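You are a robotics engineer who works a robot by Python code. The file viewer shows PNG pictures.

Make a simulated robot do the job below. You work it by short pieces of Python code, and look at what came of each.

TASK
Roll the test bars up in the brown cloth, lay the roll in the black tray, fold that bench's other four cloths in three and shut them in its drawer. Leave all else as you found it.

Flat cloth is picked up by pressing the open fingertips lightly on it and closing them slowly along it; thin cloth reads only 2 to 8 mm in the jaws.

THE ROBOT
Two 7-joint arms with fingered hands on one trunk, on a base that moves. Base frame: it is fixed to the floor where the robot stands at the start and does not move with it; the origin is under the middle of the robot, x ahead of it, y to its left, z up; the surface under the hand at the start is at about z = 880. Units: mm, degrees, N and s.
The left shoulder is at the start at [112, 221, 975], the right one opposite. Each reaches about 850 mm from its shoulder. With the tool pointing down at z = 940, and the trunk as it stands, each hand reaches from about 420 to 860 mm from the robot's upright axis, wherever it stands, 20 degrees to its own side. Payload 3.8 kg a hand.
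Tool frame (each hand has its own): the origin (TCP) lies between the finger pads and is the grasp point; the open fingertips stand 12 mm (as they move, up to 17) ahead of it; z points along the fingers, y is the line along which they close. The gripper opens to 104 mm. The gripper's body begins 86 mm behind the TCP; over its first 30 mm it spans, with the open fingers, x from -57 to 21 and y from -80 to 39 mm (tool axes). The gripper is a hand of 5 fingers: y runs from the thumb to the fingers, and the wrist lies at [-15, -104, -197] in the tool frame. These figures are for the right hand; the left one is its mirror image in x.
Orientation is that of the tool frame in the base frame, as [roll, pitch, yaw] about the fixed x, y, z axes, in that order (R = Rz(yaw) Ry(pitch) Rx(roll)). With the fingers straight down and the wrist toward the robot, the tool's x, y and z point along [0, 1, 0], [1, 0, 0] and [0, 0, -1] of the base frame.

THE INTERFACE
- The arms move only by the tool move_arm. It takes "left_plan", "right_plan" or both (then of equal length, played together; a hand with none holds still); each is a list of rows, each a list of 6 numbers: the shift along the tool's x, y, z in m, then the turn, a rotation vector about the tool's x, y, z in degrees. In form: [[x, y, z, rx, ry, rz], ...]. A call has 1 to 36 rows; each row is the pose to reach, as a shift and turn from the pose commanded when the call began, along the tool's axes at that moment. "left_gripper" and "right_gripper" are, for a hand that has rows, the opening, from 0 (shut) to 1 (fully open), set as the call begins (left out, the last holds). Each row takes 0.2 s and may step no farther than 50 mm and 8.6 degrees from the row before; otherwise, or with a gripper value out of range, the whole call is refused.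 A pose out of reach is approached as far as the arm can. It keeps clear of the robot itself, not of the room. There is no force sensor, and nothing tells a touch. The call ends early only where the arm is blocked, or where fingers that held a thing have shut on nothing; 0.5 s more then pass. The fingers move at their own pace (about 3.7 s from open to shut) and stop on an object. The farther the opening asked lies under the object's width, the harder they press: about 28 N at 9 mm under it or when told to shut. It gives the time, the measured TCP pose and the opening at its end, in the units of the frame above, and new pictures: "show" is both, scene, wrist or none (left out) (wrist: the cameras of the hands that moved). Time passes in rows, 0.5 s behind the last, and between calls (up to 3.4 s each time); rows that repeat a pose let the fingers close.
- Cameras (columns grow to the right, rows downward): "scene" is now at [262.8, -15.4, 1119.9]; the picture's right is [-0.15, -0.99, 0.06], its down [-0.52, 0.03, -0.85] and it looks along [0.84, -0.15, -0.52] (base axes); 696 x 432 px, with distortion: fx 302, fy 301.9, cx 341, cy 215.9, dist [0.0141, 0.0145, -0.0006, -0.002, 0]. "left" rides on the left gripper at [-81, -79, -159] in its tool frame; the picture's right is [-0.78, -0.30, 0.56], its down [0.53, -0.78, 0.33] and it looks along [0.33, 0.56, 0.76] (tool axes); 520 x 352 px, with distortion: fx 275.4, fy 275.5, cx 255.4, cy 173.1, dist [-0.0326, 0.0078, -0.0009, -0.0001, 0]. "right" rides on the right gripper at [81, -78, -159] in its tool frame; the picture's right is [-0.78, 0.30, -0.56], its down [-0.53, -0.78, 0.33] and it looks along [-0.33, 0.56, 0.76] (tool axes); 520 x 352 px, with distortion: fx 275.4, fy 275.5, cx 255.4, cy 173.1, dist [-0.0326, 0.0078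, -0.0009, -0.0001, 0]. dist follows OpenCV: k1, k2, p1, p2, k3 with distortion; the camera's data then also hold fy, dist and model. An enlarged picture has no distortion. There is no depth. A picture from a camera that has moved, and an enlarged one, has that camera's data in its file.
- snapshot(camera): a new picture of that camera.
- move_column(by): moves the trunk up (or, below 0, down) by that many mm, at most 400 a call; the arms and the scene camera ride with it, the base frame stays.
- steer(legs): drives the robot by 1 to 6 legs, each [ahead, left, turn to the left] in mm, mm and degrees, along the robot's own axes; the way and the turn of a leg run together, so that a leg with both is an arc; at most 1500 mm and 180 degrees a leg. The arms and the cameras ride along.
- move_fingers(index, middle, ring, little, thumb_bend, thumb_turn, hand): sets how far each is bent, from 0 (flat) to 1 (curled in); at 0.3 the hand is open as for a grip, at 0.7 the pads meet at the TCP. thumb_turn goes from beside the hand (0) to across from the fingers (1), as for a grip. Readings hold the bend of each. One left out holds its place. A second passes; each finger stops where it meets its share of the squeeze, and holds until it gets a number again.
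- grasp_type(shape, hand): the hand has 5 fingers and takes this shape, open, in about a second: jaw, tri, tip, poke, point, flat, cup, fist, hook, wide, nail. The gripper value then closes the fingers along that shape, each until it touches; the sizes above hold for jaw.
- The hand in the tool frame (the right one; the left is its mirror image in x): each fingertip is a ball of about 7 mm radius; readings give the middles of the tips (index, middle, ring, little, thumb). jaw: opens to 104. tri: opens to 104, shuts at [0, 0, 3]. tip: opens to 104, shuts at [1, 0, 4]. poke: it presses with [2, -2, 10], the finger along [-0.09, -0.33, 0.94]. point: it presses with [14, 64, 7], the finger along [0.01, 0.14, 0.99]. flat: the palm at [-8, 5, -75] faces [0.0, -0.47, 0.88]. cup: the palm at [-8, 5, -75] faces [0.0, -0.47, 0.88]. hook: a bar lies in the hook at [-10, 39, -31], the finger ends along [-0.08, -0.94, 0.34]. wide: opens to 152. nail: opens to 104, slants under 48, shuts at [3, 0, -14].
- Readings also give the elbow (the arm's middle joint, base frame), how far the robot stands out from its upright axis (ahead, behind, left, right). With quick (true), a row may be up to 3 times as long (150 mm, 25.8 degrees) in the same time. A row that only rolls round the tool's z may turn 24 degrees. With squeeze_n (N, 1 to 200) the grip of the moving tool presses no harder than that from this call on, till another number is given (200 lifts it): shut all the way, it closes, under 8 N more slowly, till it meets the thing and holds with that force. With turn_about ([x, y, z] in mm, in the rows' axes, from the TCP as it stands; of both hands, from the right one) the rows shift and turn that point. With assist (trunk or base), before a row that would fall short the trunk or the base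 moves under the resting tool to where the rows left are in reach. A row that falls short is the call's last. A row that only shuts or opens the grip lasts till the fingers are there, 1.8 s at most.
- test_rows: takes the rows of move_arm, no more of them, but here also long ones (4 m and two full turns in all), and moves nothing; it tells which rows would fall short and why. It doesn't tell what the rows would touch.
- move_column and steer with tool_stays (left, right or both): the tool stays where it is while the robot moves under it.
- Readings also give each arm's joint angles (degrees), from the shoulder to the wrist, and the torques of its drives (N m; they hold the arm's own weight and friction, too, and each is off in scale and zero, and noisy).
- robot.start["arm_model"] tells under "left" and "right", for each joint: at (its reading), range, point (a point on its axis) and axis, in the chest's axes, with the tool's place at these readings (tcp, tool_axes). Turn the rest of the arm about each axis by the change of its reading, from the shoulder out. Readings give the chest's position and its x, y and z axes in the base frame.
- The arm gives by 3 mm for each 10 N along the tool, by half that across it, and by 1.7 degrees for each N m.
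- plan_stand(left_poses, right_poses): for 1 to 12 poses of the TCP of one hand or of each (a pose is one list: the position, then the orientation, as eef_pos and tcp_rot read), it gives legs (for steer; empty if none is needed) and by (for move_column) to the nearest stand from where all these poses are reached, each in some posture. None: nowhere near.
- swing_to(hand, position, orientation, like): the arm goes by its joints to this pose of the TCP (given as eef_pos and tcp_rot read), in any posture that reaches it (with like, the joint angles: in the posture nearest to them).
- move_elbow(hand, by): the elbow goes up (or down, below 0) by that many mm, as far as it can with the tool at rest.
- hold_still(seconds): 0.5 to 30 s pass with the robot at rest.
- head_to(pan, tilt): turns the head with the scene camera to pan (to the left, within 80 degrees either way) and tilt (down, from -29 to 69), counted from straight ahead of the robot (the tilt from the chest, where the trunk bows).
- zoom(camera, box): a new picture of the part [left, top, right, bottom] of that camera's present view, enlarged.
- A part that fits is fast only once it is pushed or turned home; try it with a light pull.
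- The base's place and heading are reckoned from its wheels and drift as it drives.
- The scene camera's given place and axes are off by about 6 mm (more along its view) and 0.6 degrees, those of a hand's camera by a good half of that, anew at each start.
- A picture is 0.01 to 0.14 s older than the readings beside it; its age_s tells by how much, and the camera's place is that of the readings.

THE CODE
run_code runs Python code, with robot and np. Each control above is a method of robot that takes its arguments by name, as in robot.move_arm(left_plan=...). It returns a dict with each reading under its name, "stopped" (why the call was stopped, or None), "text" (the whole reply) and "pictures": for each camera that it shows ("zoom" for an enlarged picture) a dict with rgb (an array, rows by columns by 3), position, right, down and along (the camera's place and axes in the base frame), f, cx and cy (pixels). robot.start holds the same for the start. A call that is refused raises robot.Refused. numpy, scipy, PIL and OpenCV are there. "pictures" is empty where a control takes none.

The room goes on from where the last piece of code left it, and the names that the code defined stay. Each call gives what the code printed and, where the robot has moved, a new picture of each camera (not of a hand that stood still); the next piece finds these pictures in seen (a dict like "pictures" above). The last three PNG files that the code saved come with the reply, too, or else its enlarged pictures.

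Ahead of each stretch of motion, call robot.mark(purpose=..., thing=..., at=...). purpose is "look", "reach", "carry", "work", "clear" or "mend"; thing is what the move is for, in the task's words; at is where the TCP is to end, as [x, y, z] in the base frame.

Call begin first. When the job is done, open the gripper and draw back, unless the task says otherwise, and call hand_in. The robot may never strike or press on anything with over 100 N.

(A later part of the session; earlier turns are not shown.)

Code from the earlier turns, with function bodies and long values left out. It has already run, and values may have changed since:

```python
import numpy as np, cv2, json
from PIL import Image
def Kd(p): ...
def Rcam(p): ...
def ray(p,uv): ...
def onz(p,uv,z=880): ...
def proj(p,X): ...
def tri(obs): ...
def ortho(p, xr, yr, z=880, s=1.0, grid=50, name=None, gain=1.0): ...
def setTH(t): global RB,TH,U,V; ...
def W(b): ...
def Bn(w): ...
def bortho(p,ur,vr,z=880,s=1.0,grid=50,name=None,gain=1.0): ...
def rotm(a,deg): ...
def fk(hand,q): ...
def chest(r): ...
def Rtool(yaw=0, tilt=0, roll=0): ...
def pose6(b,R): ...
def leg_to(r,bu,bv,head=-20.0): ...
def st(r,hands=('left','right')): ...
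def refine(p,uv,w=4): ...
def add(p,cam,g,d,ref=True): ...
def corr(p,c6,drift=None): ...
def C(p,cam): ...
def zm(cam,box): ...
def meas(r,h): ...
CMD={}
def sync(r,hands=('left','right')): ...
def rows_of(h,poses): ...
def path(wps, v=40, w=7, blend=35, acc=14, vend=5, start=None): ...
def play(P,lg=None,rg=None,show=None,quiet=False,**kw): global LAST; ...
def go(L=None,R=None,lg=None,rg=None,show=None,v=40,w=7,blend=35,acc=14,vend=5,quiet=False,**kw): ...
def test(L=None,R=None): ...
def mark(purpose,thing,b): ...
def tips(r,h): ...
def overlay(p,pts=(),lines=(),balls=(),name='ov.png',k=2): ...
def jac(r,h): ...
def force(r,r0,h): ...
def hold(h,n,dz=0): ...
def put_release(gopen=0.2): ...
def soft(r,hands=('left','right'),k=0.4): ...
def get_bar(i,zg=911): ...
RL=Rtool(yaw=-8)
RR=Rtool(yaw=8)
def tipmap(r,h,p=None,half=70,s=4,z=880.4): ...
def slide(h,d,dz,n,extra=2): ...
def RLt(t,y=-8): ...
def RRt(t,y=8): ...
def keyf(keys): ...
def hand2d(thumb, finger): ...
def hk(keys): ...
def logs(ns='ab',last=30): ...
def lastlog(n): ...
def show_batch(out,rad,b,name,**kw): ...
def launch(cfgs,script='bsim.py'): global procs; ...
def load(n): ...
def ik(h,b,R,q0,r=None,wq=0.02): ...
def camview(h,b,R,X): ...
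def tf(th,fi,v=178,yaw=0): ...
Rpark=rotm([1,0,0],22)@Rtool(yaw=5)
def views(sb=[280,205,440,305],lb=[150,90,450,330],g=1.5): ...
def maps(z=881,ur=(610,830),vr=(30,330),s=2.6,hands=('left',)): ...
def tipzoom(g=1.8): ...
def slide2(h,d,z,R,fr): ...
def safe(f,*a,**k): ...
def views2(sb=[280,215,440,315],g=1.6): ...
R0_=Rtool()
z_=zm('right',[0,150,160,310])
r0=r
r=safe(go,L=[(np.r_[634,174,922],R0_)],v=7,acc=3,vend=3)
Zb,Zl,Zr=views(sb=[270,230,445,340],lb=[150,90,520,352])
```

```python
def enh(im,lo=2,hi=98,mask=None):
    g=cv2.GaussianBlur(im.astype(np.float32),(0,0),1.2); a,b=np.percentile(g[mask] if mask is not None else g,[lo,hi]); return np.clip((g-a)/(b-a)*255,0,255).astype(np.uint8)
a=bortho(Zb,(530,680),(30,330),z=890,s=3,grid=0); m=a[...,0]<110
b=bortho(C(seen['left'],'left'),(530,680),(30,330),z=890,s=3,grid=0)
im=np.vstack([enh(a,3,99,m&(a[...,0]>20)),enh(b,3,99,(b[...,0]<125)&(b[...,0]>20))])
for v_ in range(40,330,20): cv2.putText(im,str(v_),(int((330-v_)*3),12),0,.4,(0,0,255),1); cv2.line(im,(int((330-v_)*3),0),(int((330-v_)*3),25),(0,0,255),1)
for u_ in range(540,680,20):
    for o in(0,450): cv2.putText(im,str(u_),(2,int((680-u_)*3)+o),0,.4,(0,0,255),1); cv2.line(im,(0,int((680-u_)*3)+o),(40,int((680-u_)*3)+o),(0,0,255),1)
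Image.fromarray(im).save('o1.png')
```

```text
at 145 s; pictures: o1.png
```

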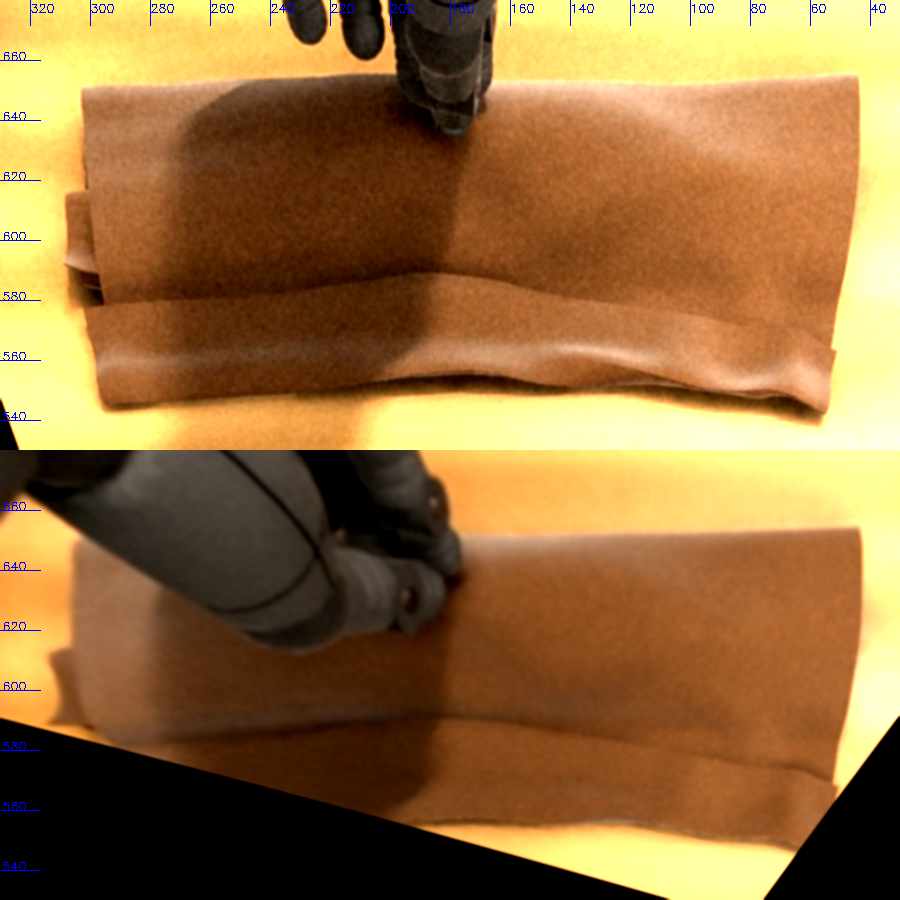

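```python
mark('mend','brown cloth',[555,284,892])
r=go(L=[(np.r_[600,235,945],RLt(2)),(np.r_[555,284,935],RLt(2)),(np.r_[555,284,906],RLt(2))],R=[(np.r_[600,10,950],rotm([1,0,0],10)@RRt(2)),(np.r_[555,72,935],RRt(2)),(np.r_[555,72,906],RRt(2))],lg=0.31,rg=0.31,v=25,vend=3,blend=20,squeeze_n=28)
soft(r,k=0.8)
Image.fromarray(np.hstack([tipmap(r,'left',z=883),tipmap(r,'right',z=883)])).save('o1.png')
```

```text
left t 148.1 at [555.3 284.6 905.9] err [ 0.3  0.6 -0.1] rot err [-0.1 -0.1  0. ] open 30.7 q [98, 60, -119, 131, 32, -58, 84]
right t 148.1 at [555.1  71.2 904.9] err [ 0.1 -0.8 -1.1] rot err [-0.1 -0.1  0. ] open 33.5 q [99, 42, -119, 127, -145, 66, -84]
at 148 s; pictures: scene, right, left, o1.png
```

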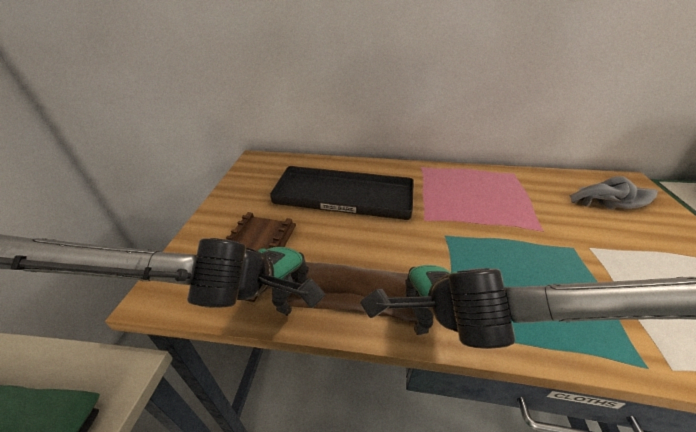

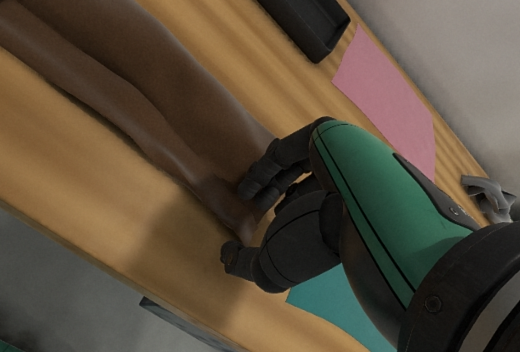

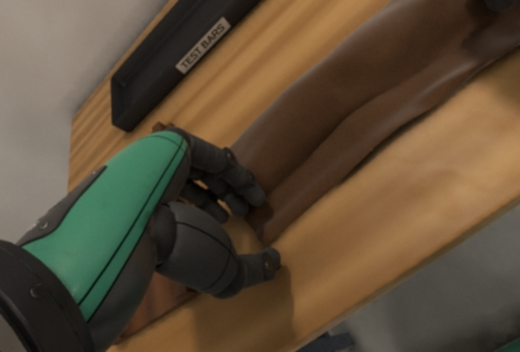

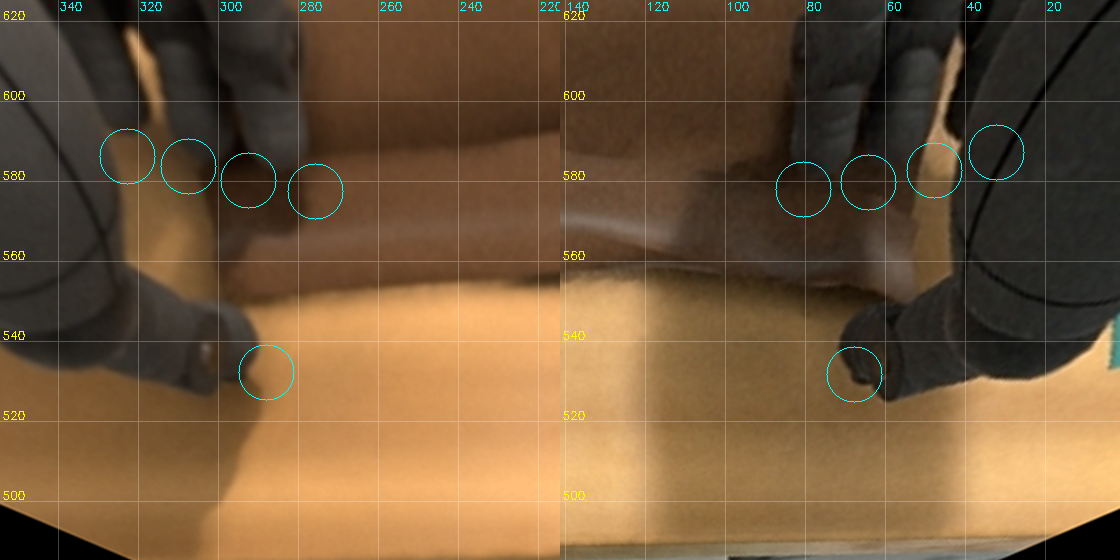

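```python
r0=r
r=go(L=[(np.r_[558,284,891],RLt(1.5))],R=[(np.r_[557,72,891],RRt(1.5))],v=6,acc=4,vend=1.5)
fr=[.3,.6,.85,1,1,1,1]
r=safe(play,{'left':slide2('left',5,891,RLt(1),fr),'right':slide2('right',5,891,RRt(1),fr)},lg=0,rg=0)
for h in('left','right'): print(force(r,r0,h),r[h+'_fingertips'])
tipzoom()
```

```text
left t 149.3 at [557.4 283.2 893.5] err [-0.6 -0.8  2.5] rot err [ 0.2 -0.  -0. ] open 31.0 q [97, 58, -119, 129, 32, -58, 85]
right t 149.3 at [556.8  72.6 893.8] err [-0.2  0.6  2.8] rot err [-0.1 -0.1  0. ] open 33.8 q [98, 41, -119, 125, -146, 65, -83]
left t 151.1 at [562.1 282.4 894.5] err [-0.8 -0.9  3.5] rot err [ 0.1 -0.2 -0. ] open 0.0 q [97, 57, -119, 128, 33, -57, 84]
right t 151.1 at [560.8  73.7 894.4] err [-1.1  1.   3.4] rot err [0.1 0.3 0.1] open 0.0 q [98, 41, -119, 124, -144, 64, -85]
[ 0.4 -0.7  5.9] [[-6.9, 2.6, 3.2], [11.8, 2.2, 4.3], [28.1, 0.3, 1.7], [42.9, 2.1, -12.4], [0.6, -9.2, 4.7]]
[-2.5 -0.3  6.9] [[5.6, 2.1, 3.6], [-10.8, 2.3, 3.3], [-28.4, 0.3, 1.8], [-43.7, 2.0, -11.9], [-0.7, -11.5, 4.0]]
at 151 s; pictures: scene, right, left, o1.png
```

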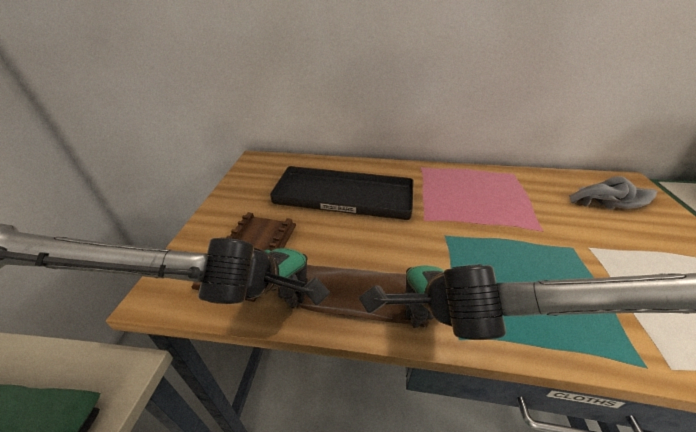

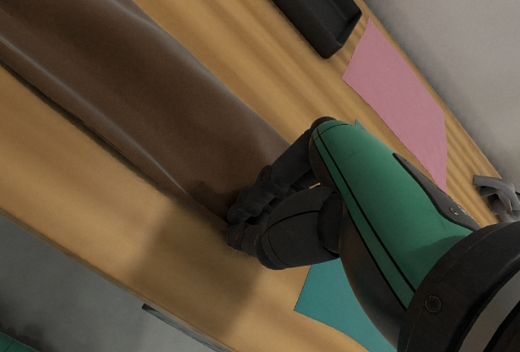

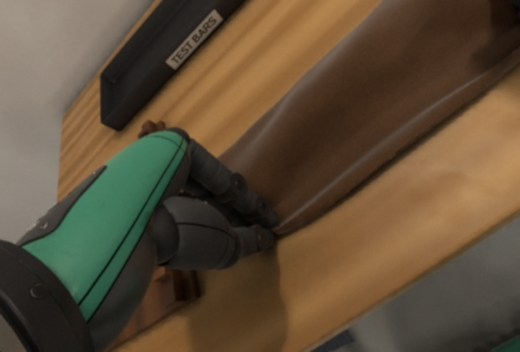

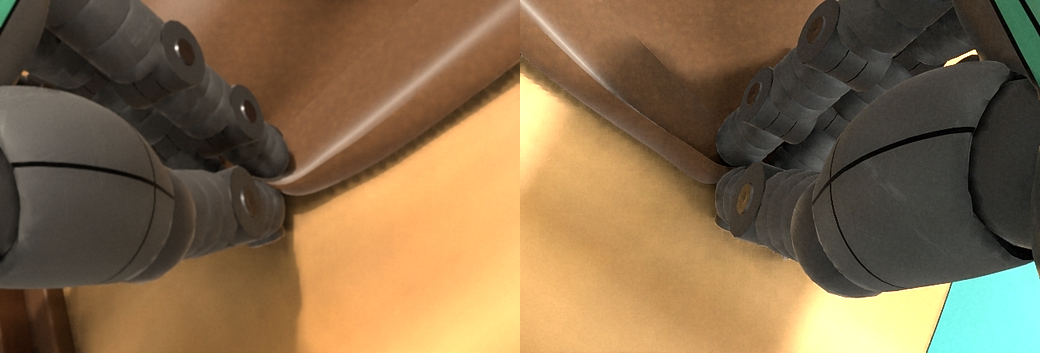

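```python
mark('mend','brown cloth',[742,285,897])
r=safe(go,L=[([575,285,935],RL),([645,286,962],RL),([712,286,935],RL),([742,286,898],RL)],R=[([575,71,935],RR),([645,70,962],RR),([712,70,935],RR),([742,70,898],RR)],v=16,w=4,acc=6,vend=3,blend=30)
Zb,Zl,Zr=views2(sb=[270,215,445,325])
```

```text
left t 155.2 at [741.4 285.9 898.3] err [-0.6 -0.1  0.3] rot err [ 0.2  0.1 -0.2] open 0.0 q [95, 37, -113, 85, 60, -43, 58]
right t 155.2 at [742.   69.6 898.2] err [-0.  -0.4  0.2] rot err [ 0. -0. -0.] open 0.0 q [96, 27, -114, 82, -122, 46, -112]
at 155 s; pictures: scene, right, left, v1.png, v2.png
```

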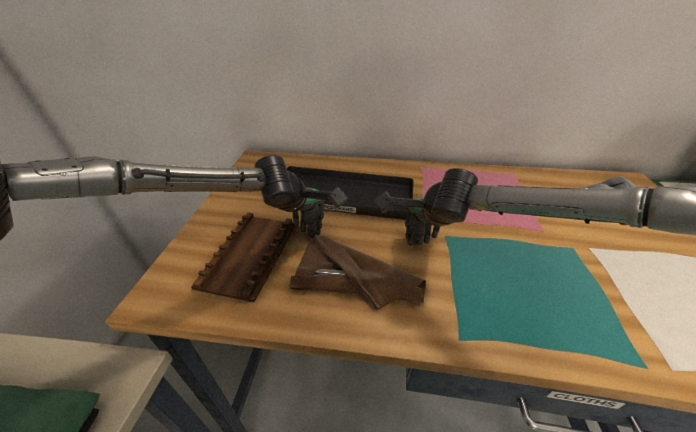

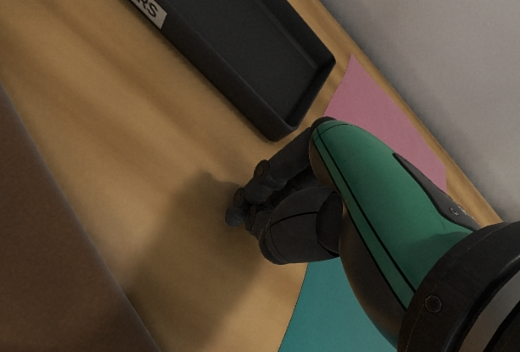

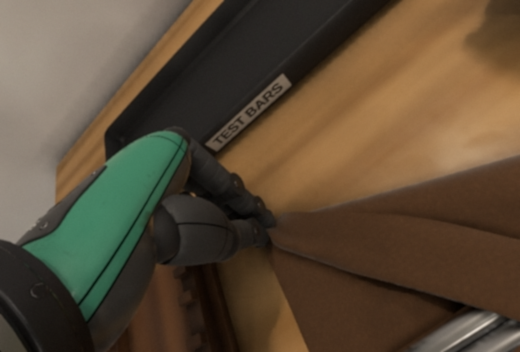

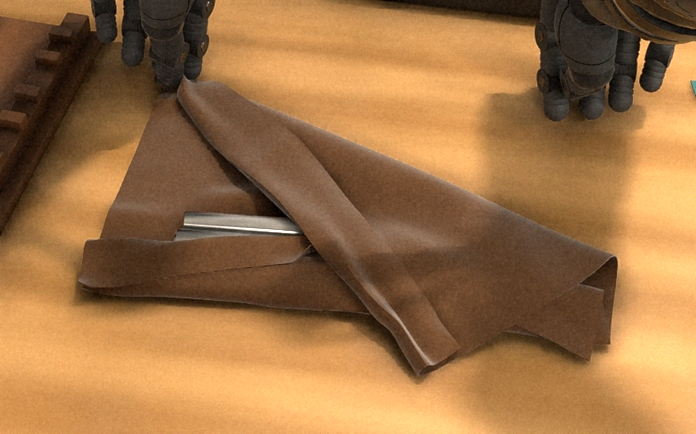

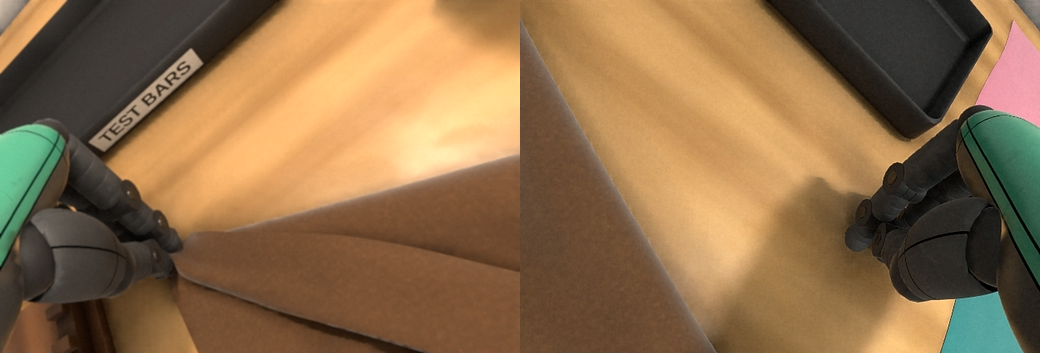

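```python
print(r['left_fingertips'],r['right_fingertips'],r['left_bend'],r['right_bend'])
bortho(Zb,(530,780),(30,330),z=884,s=3,grid=20,gain=1.7,name='o2.png'); tipzoom()
```

```text
[[-7.6, 2.5, 3.6], [10.2, 3.8, 6.9], [27.7, 0.6, 0.2], [42.9, 1.5, -12.3], [2.8, -4.5, 3.3]] [[7.6, -1.3, 1.7], [-13.8, 3.7, 3.7], [-27.6, 3.6, 0.6], [-42.6, 6.1, -11.6], [-1.6, 9.5, -4.4]] [0.7, 0.7, 0.72, 0.72, 0.7, 1.0] [0.72, 0.71, 0.71, 0.71, 0.77, 1.0]
at 155 s; pictures: o2.png, o1.png
```

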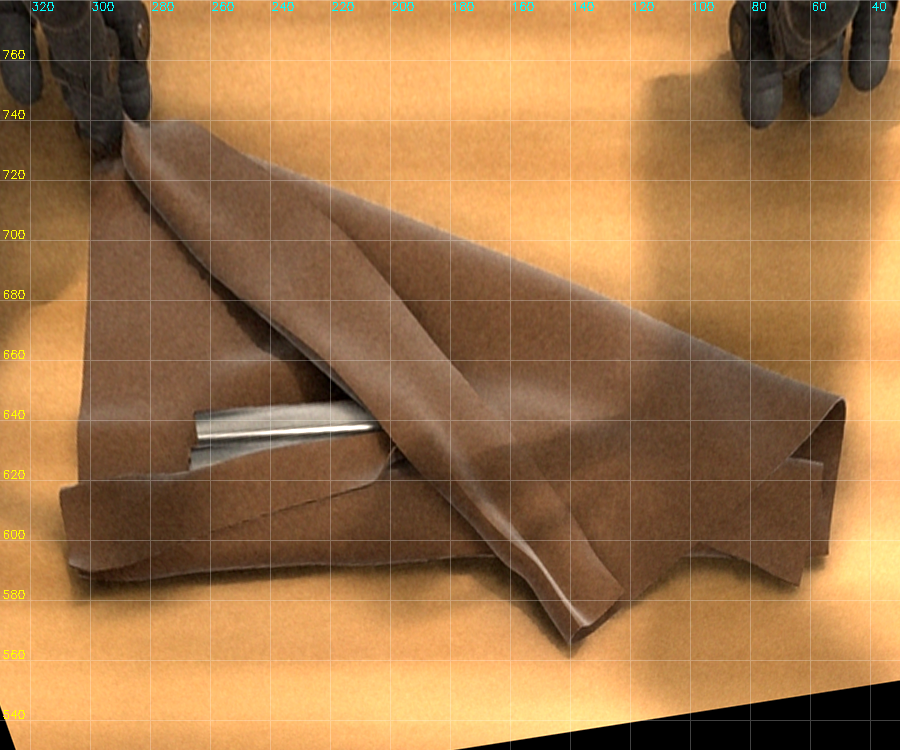

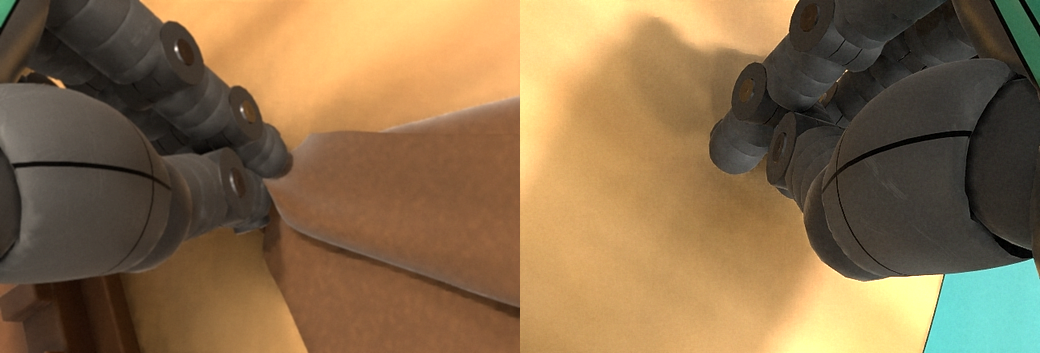

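```python
soft(r,k=0.6)
Rc=Rtool(yaw=-28,tilt=1.5)
mark('mend','brown cloth',[573,139,892])
p=CMD['left'][0]
r=go(L=[(p+[4,0,8],RL),(p+[4,6,45],RL),(np.r_[700,350,985],RL),(np.r_[690,360,990],RL)],R=[(np.r_[735,70,925],RR),(np.r_[660,90,955],Rtool(yaw=-5)),(np.r_[573,139,945],Rc),(np.r_[573,139,909],Rc)],lg=0.25,rg=0.24,v=22,acc=5,vend=3,blend=18)
soft(r,k=0.7)
Image.fromarray(tipmap(r,'right',z=883)).save('o1.png'); print(r['right_fingertips'])
```

```text
left t 158.9 at [690.  360.2 989.3] err [ 0.   0.2 -0.7] rot err [-0.1  0.1  0.1] open 27.9 q [108, 57, -113, 104, 67, -50, 49]
right t 158.9 at [573.8 139.1 908.9] err [ 0.8  0.1 -0.1] rot err [-0.2  0.1 -0.1] open 25.1 q [97, 14, -112, 107, -126, 91, -53]
[[6.2, 20.0, 3.6], [-11.5, 18.4, 4.4], [-28.3, 20.2, 0.0], [-43.3, 22.0, -12.2], [-1.4, -19.8, 3.1]]
at 159 s; pictures: scene, right, left, o1.png
```

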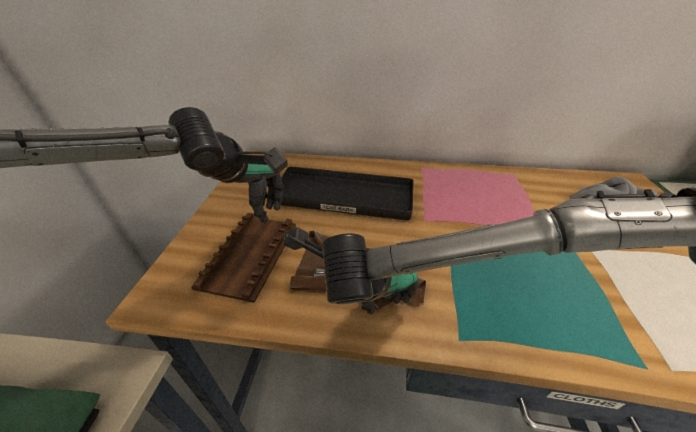

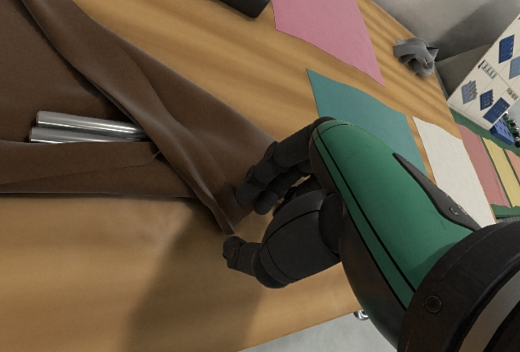

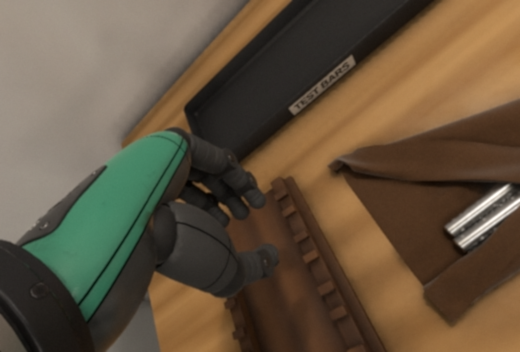

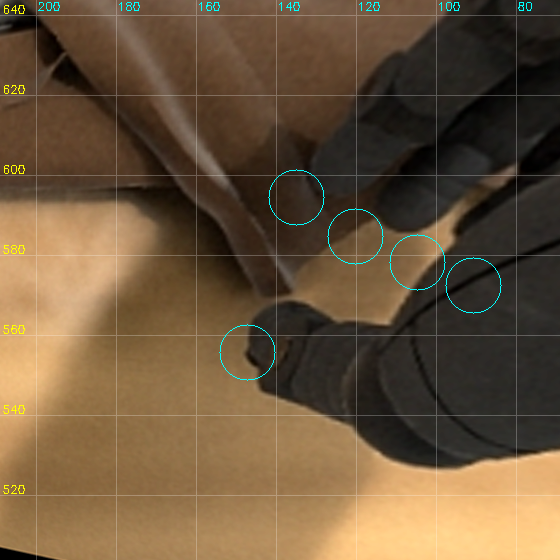

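```python
r0=r; Rc=Rtool(yaw=-38,tilt=1.5)
r=go(R=[(np.r_[576.5,145,900],Rc),(np.r_[576.5,145,891.5],Rc)],v=6,w=4,acc=4,vend=1.5,blend=4)
r=safe(play,{'right':slide2('right',-4,891.5,Rc,[.4,.8,1,1,1,1,1])},rg=0,squeeze_n=10)
print(force(r,r0,'right'),r['right_fingertips'])
b=zm('right',[150,130,320,290]); Image.fromarray(np.clip(b['rgb']*1.8,0,255).astype(np.uint8)).save('o1.png')
```

```text
right t 160.3 at [575.1 145.8 893.9] err [-1.4  0.8  2.4] rot err [0.  0.2 0.2] open 25.4 q [93, 10, -112, 100, -123, 95, -47]
right t 162.2 at [572.3 148.3 894.9] err [-1.   0.8  3.4] rot err [0.1 0.2 0.3] open 0.0 q [93, 10, -111, 100, -123, 95, -46]
[-1.7  1.6  7.1] [[5.7, 2.4, 4.4], [-11.3, 0.4, 5.1], [-27.8, 0.1, 0.0], [-43.3, 2.4, -12.2], [-0.8, -7.7, 5.1]]
at 162 s; pictures: scene, right, o1.png
```

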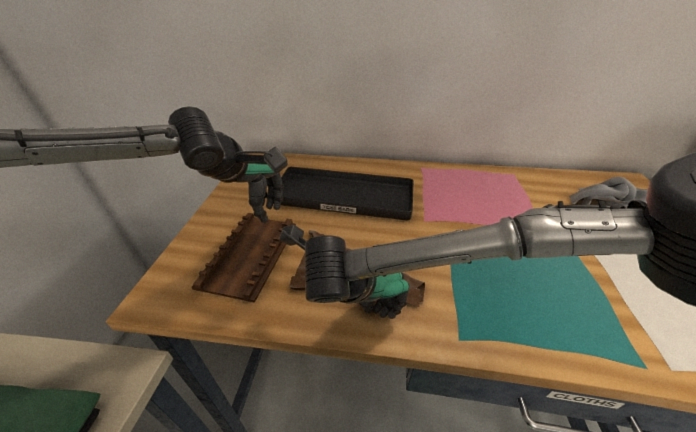

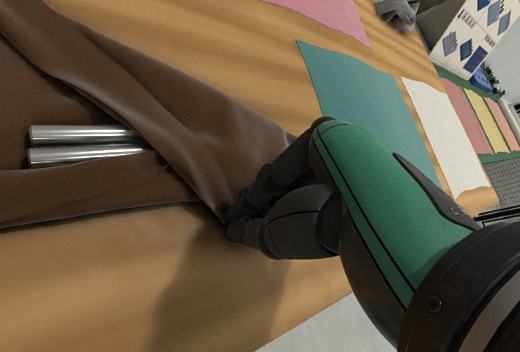

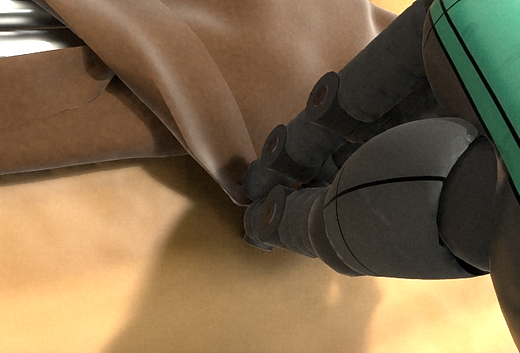

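```python
mark('mend','brown cloth',[752,60,897])
r=safe(go,R=[([590,138,935],Rtool(yaw=-32)),([660,100,968],Rtool(yaw=-12)),([725,68,940],Rtool(yaw=0)),([752,58,899],Rtool(yaw=0))],v=16,w=5,acc=6,vend=3,blend=30)
print(r['right_fingertips'])
Zb=zm('scene',[270,205,445,315]); Image.fromarray(np.clip(Zb['rgb']*1.6,0,255).astype(np.uint8)).save('o1.png')
```

```text
right t 166.6 at [751.7  59.1 898.4] err [-0.3  1.1 -0.6] rot err [-0.1 -0.   0.3] open 0.0 q [95, 26, -113, 80, -124, 51, -106]
[[6.7, 0.3, 4.6], [-11.1, 2.3, 3.4], [-28.2, 3.9, 0.9], [-41.9, 6.2, -11.5], [-1.9, -5.7, 2.1]]
at 167 s; pictures: scene, right, o1.png
```

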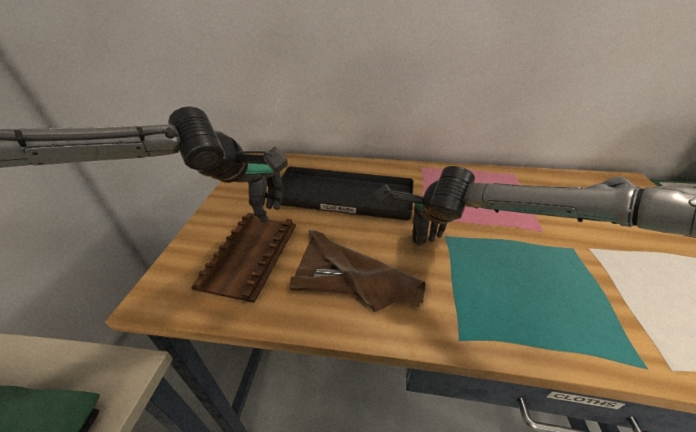

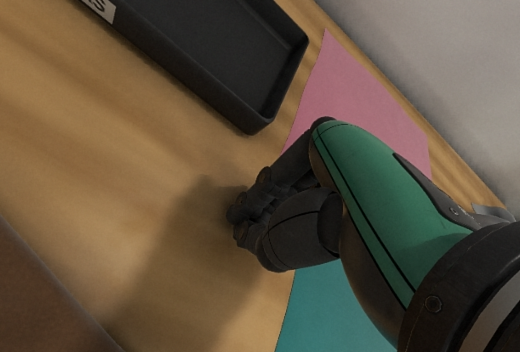

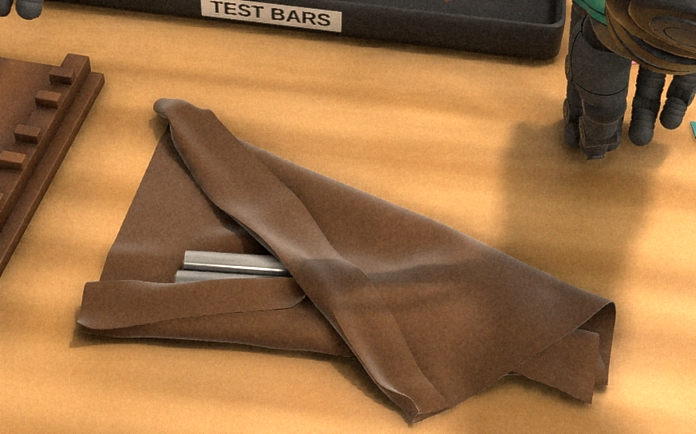

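```python
soft(r,['right'],0.6)
def tf2(th,fi,yaw=0):
    # th, fi: 3D centres of the effective tip balls (z above 878) -> pose
    th=np.array(th,float); fi=np.array(fi,float); d=fi-th; R=Rtool(yaw=np.degrees(np.arctan2(d[1],d[0])),tilt=np.degrees(np.arctan2(d[2],np.hypot(d[0],d[1]))))
    return ((th+fi)/2+[0,0,878]-6.5*R[:,2],R)
a=tf2((570,140,7),(622,140,30))
mark('mend','brown cloth',a[0])
r=go(L=[(np.r_[640,250,975],Rtool(tilt=10)),(a[0]+[0,0,40],a[1]),(a[0]+[0,0,14],a[1])],R=[(np.r_[730,-20,950],rotm([1,0,0],10)@Rtool(yaw=4)),(np.r_[690,-85,950],Rpark),(np.r_[680,-95,945],Rpark)],lg=0.38,rg=0.38,v=26,vend=3,blend=20)
soft(r,k=0.7)
Image.fromarray(tipmap(r,'left',z=883)).save('o1.png')
```

```text
left t 169.5 at [593.5 138.8 916.4] err [ 0.2 -1.2 -0. ] rot err [ 0.  -0.   0.2] open 39.4 q [90, 24, -117, 118, 12, -87, 114]
right t 169.5 at [679.5 -95.1 944.8] err [-0.5 -0.1 -0.2] rot err [-0.   0.2 -0.2] open 40.3 q [97, 68, -111, 102, -100, 29, -138]
at 170 s; pictures: scene, right, left, o1.png
```

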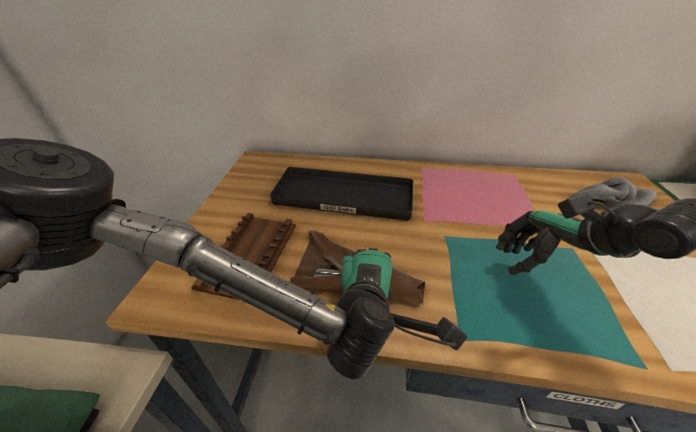

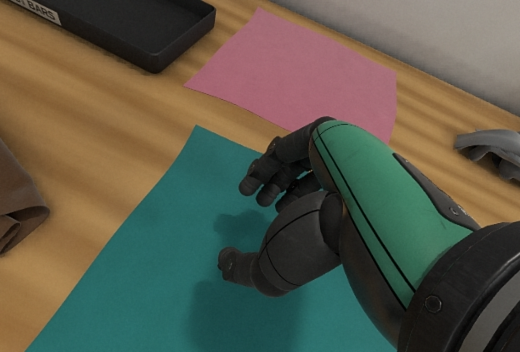

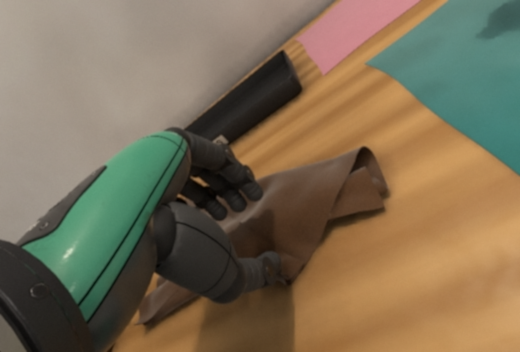

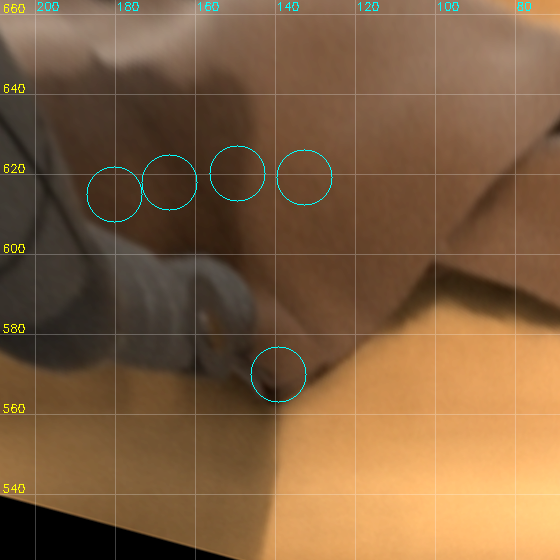

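```python
r0=r
r=go(L=[tf2((578,138,6.5),(630,138,29))],v=6,acc=4,vend=1.5); print(force(r,r0,'left'))
r=go(L=[tf2((548,138,6.0),(601,138,24)),tf2((531,138,5.5),(587,138,14)),(np.r_[557,138,891],Rtool(tilt=1))],v=7,w=4,acc=4,vend=2,blend=8); print(force(r,r0,'left'),r['left_fingertips'])
b=zm('left',[170,110,420,330]); Image.fromarray(np.clip(b['rgb']*1.6,0,255).astype(np.uint8)).save('o1.png')
```

```text
left t 170.7 at [600.9 137.4 903.5] err [-0.5 -0.6  1.8] rot err [-0.1  0.1 -0.3] open 39.4 q [88, 23, -117, 116, 11, -84, 114]
[ 0.4 -0.9  4.1]
left t 173.2 at [556.9 138.  894.8] err [-0.1 -0.   3.8] rot err [ 0.1 -0.4 -0.1] open 41.2 q [90, 26, -110, 117, 37, -78, 103]
[0.3 0.1 9.4] [[-5.5, 26.3, 4.6], [11.2, 25.5, 2.9], [27.6, 27.0, -0.7], [41.3, 28.8, -12.1], [0.5, -33.2, 3.7]]
at 173 s; pictures: scene, left, o1.png
```

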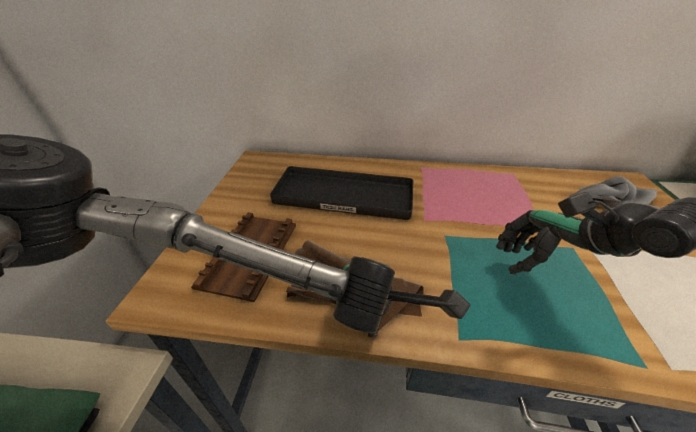

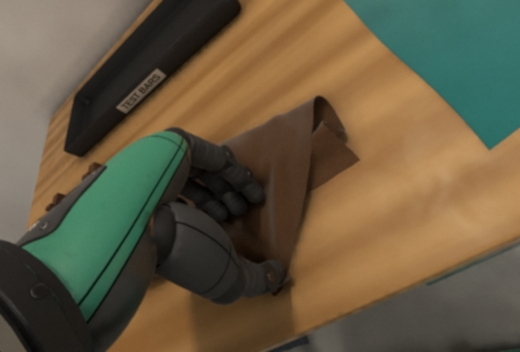

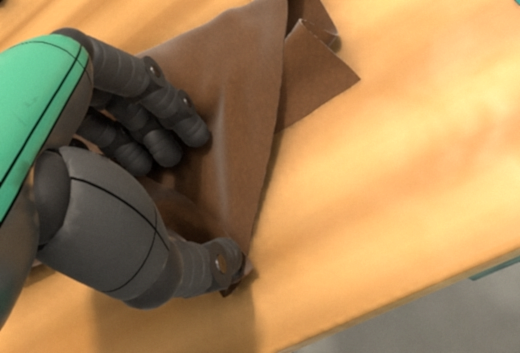

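```python
Zb=zm('scene',[270,215,445,335]); a=bortho(Zb,(510,740),(30,330),z=884,s=2.4,grid=20,gain=1.7); b=bortho(C(seen['left'],'left'),(510,740),(30,230),z=884,s=2.4,grid=20,gain=1.5)
Image.fromarray(np.hstack([a,b])).save('o1.png')
```

```text
at 175 s; pictures: o1.png
```

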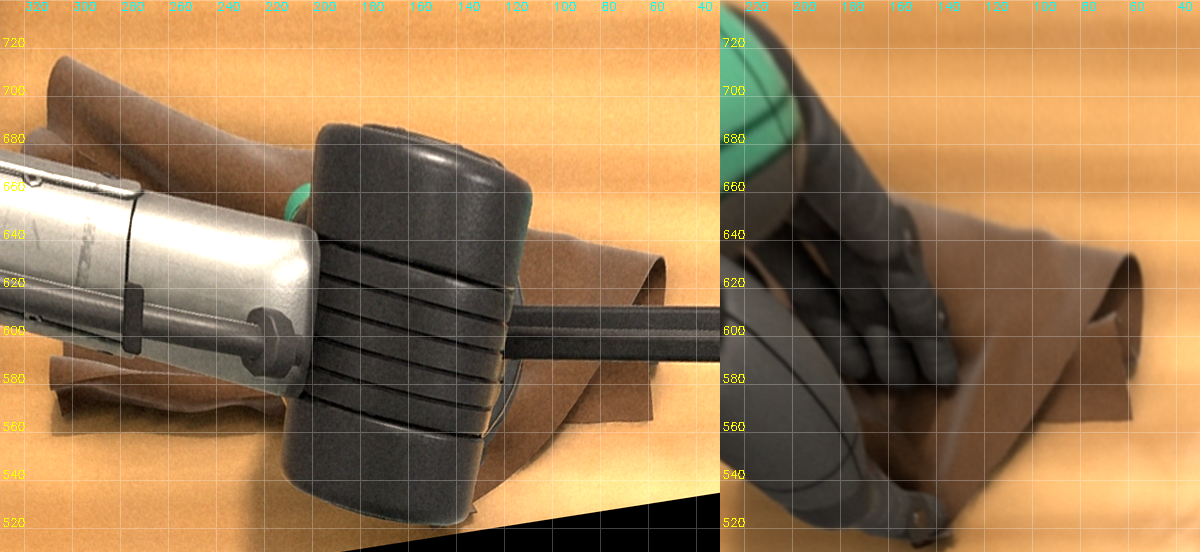

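```python
r=safe(play,{'left':slide2('left',-5,892,Rtool(tilt=1),[.2,.4,.6,.8,1,1,1,1,1])},lg=0,squeeze_n=12); print(r['left_fingertips'])
r=safe(go,L=[([556,137,915],Rtool()),([568,134,940],Rtool())],v=10,acc=5,vend=4); print(r['left_fingertips'])
b=zm('left',[170,110,420,330]); Image.fromarray(np.clip(b['rgb']*1.6,0,255).astype(np.uint8)).save('o1.png')
```

```text
left t 177.4 at [552.3 138.3 893.6] err [0.3 0.3 1.6] rot err [-0.  -0.2 -0.1] open 2.5 q [90, 26, -110, 118, 37, -78, 103]
[[-6.0, 6.9, 3.3], [10.9, 5.4, 2.5], [28.3, 2.5, 1.4], [42.9, 3.5, -12.6], [-1.4, -6.1, 1.1]]
left t 179.3 at [568.8 134.5 940.1] err [0.8 0.5 0.1] rot err [-0.1 -0.1 -0.2] open 1.2 q [94, 27, -105, 117, 45, -79, 98]
[[-7.1, 6.2, 4.0], [11.6, 4.0, 2.6], [27.8, 0.1, 1.1], [42.3, 1.7, -12.2], [-1.4, -6.1, 1.1]]
at 179 s; pictures: scene, left, o1.png
```

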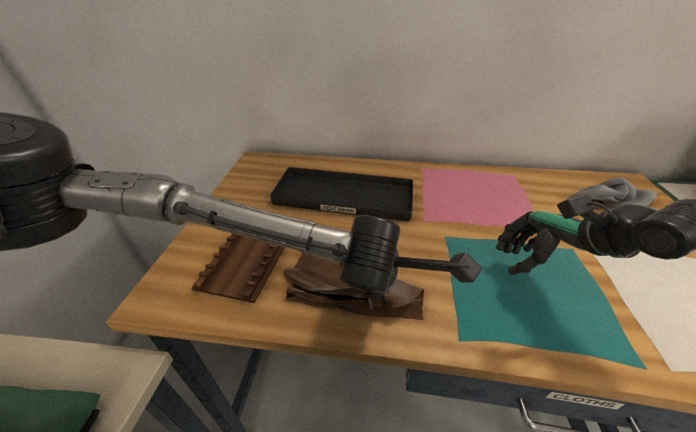

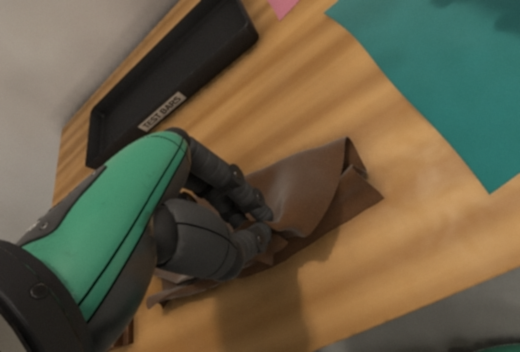

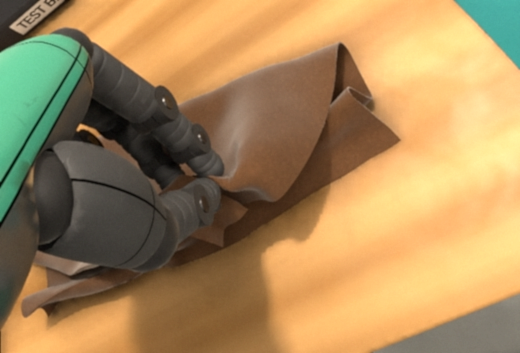

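```python
mark('mend','brown cloth',[722,88,900])
r=safe(go,L=[([640,112,968],Rtool(yaw=-8)),([700,92,945],Rtool(yaw=-15)),([722,86,903],Rtool(yaw=-15))],v=16,w=5,acc=6,vend=3,blend=30)
print(r['left_fingertips'])
Zb=zm('scene',[270,205,445,325]); Image.fromarray(np.clip(Zb['rgb']*1.6,0,255).astype(np.uint8)).save('o1.png')
```

```text
left t 182.8 at [722.2  86.4 903. ] err [0.2 0.4 0. ] rot err [ 0.   0.1 -0.1] open 1.2 q [88, 12, -103, 74, 55, -53, 62]
[[-7.1, 6.2, 4.0], [11.6, 4.0, 2.6], [27.8, 0.1, 1.1], [42.3, 1.7, -12.2], [-1.4, -6.1, 1.1]]
at 183 s; pictures: scene, left, o1.png
```

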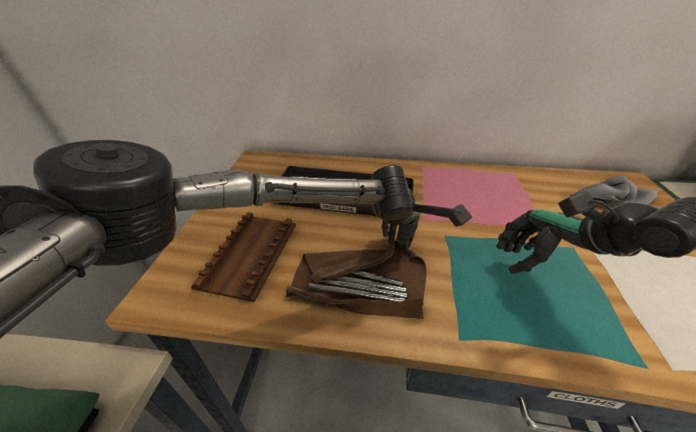

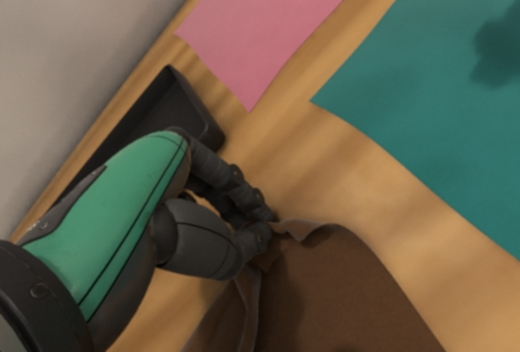

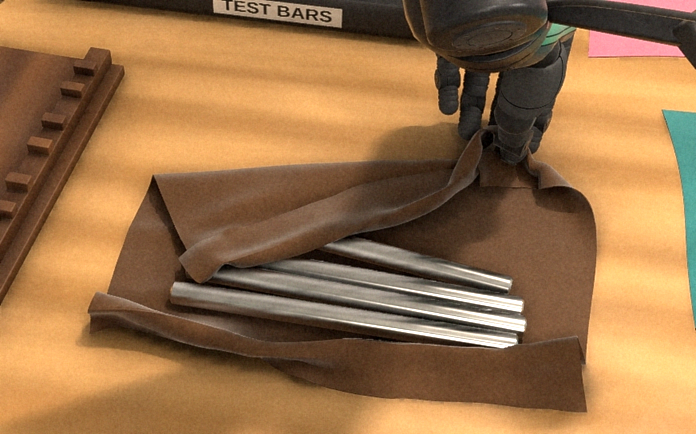

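```python
p,R=CMD['left']; y=R[:,1]
r=go(L=[(p+y*10+[0,0,-4],R),(p+y*42+[0,0,-5],Rtool(yaw=-15,tilt=8)),(p+y*55+[0,0,25],Rtool(yaw=-15,tilt=5)),(np.r_[730,230,990],Rtool(yaw=-10))],lg=0.38,v=16,w=5,acc=3,vend=5,blend=15)
Zb=zm('scene',[270,205,445,325]); bortho(Zb,(530,800),(30,330),z=884,s=2.8,grid=20,gain=1.7,name='o1.png')
```

```text
left t 187.4 at [730.4 230.5 990.6] err [0.4 0.5 0.6] rot err [ 0.   0.1 -0.1] open 40.0 q [98, 36, -101, 90, 64, -56, 55]
at 187 s; pictures: scene, left, o1.png
```

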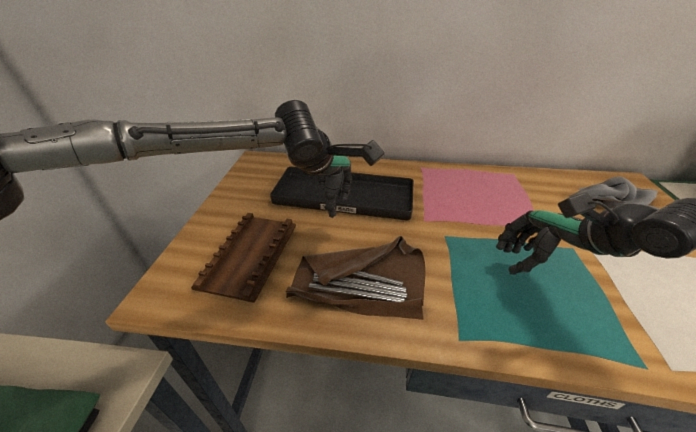

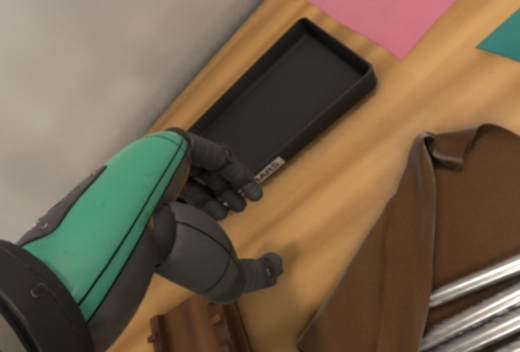

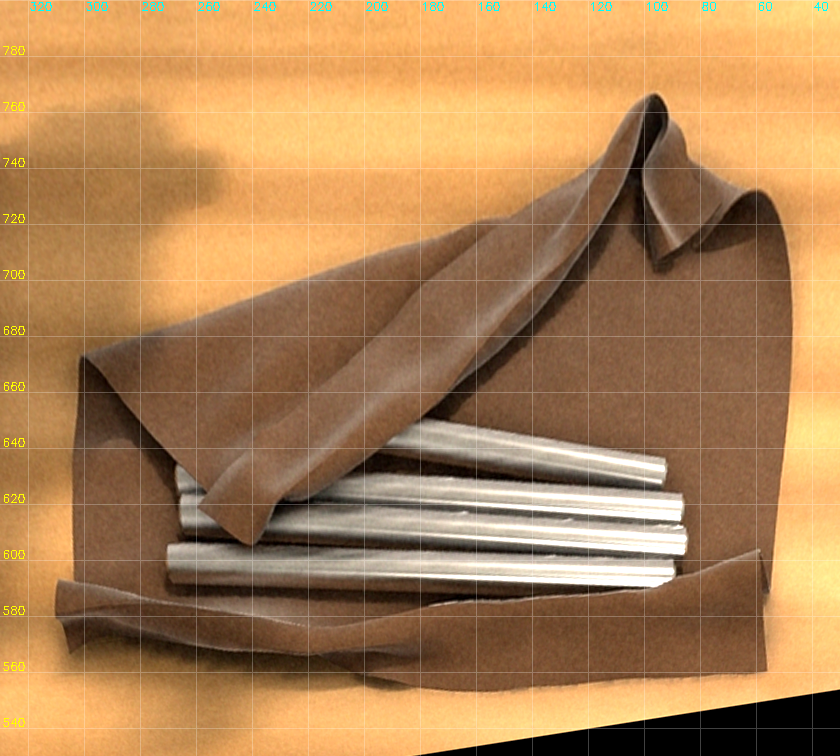

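```python
soft(r,['left'],0.6); Rs=Rtool(yaw=5)
mark('mend','brown cloth',[785,285,893])
r=go(L=[(np.r_[640,240,945],Rs),(np.r_[620,240,935],Rs),(np.r_[620,240,916],Rs)],lg=0.10,v=20,vend=3,blend=15); r0=r; soft(r,['left'],0.6)
r=go(L=[(np.r_[620,240,907],Rs)],v=5,acc=4,vend=1.5); print(force(r,r0,'left'))
```

```text
left t 189.5 at [620.6 240.2 915.4] err [ 0.6  0.2 -0.6] rot err [ 0.2 -0.2 -0.3] open 10.2 q [92, 43, -107, 115, 42, -70, 90]
left t 190.5 at [620.  240.  907.2] err [-0.   0.   0.2] rot err [-0.1 -0.1  0.1] open 10.2 q [92, 42, -108, 114, 41, -69, 91]
[-0.3 -0.3  0.4]
at 191 s; pictures: scene, left
```

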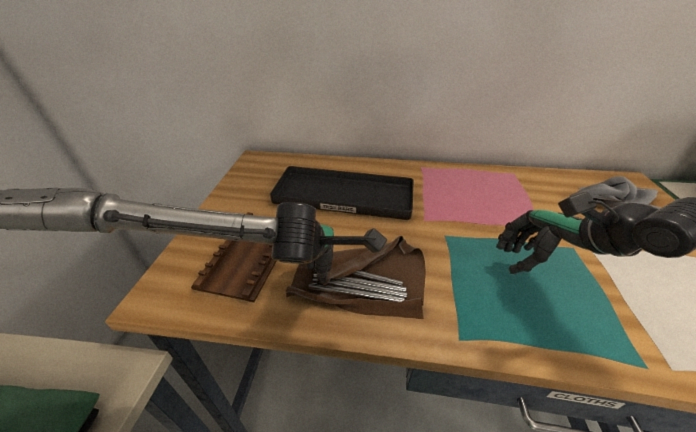

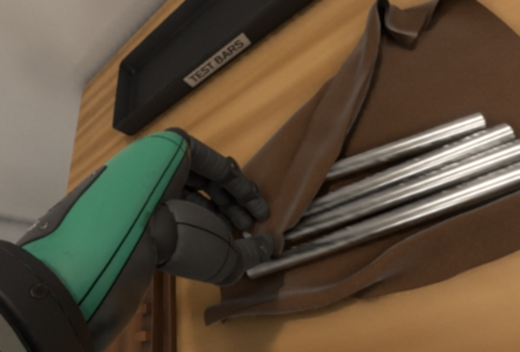

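```python
r=go(L=[(np.r_[621,240,905.3],Rs),(np.r_[672,250,905],Rs),(np.r_[690,255,893],Rs),(np.r_[722,266,892.6],Rs)],v=8,acc=3,vend=4,blend=4); print(force(r,r0,'left'))
Zb=zm('scene',[270,205,445,325]); Image.fromarray(np.clip(Zb['rgb']*1.6,0,255).astype(np.uint8)).save('o1.png')
```

```text
left t 194.1 at [721.4 264.9 895.3] err [-0.6 -1.1  2.7] rot err [-0.3  0.1  0.1] open 10.2 q [90, 36, -106, 90, 49, -57, 77]
[-1.  -0.9  2.3]
at 194 s; pictures: scene, left, o1.png
```

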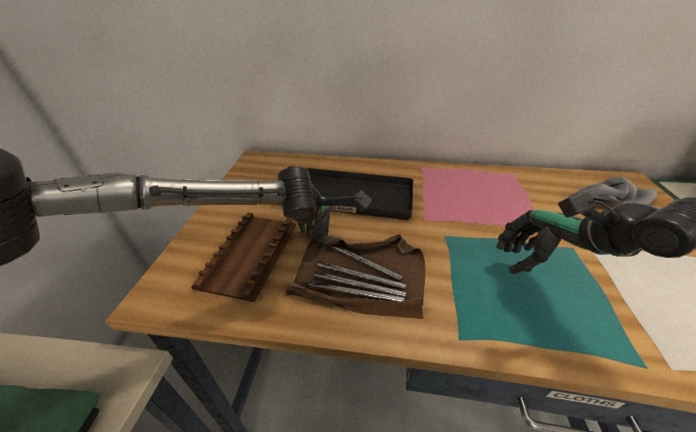

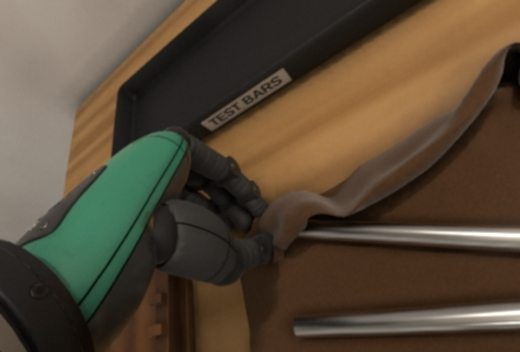

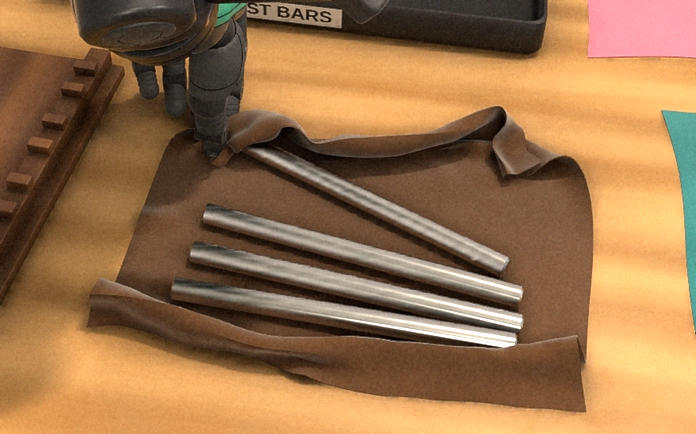

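```python
r=go(L=[(np.r_[728,280,893.3],Rs),(np.r_[775,296,893.3],Rs),(np.r_[785,298,915],Rs),(np.r_[770,290,960],Rs)],v=10,acc=4,vend=5,blend=6)
Zb=zm('scene',[270,205,445,325]); bortho(Zb,(530,800),(30,330),z=885,s=2.8,grid=20,gain=1.7,name='o1.png')
```

```text
left t 197.5 at [770.  289.8 960. ] err [ 0.  -0.2  0. ] rot err [-0.3 -0.1  0.1] open 11.8 q [96, 35, -104, 81, 60, -57, 64]
at 198 s; pictures: scene, left, o1.png
```

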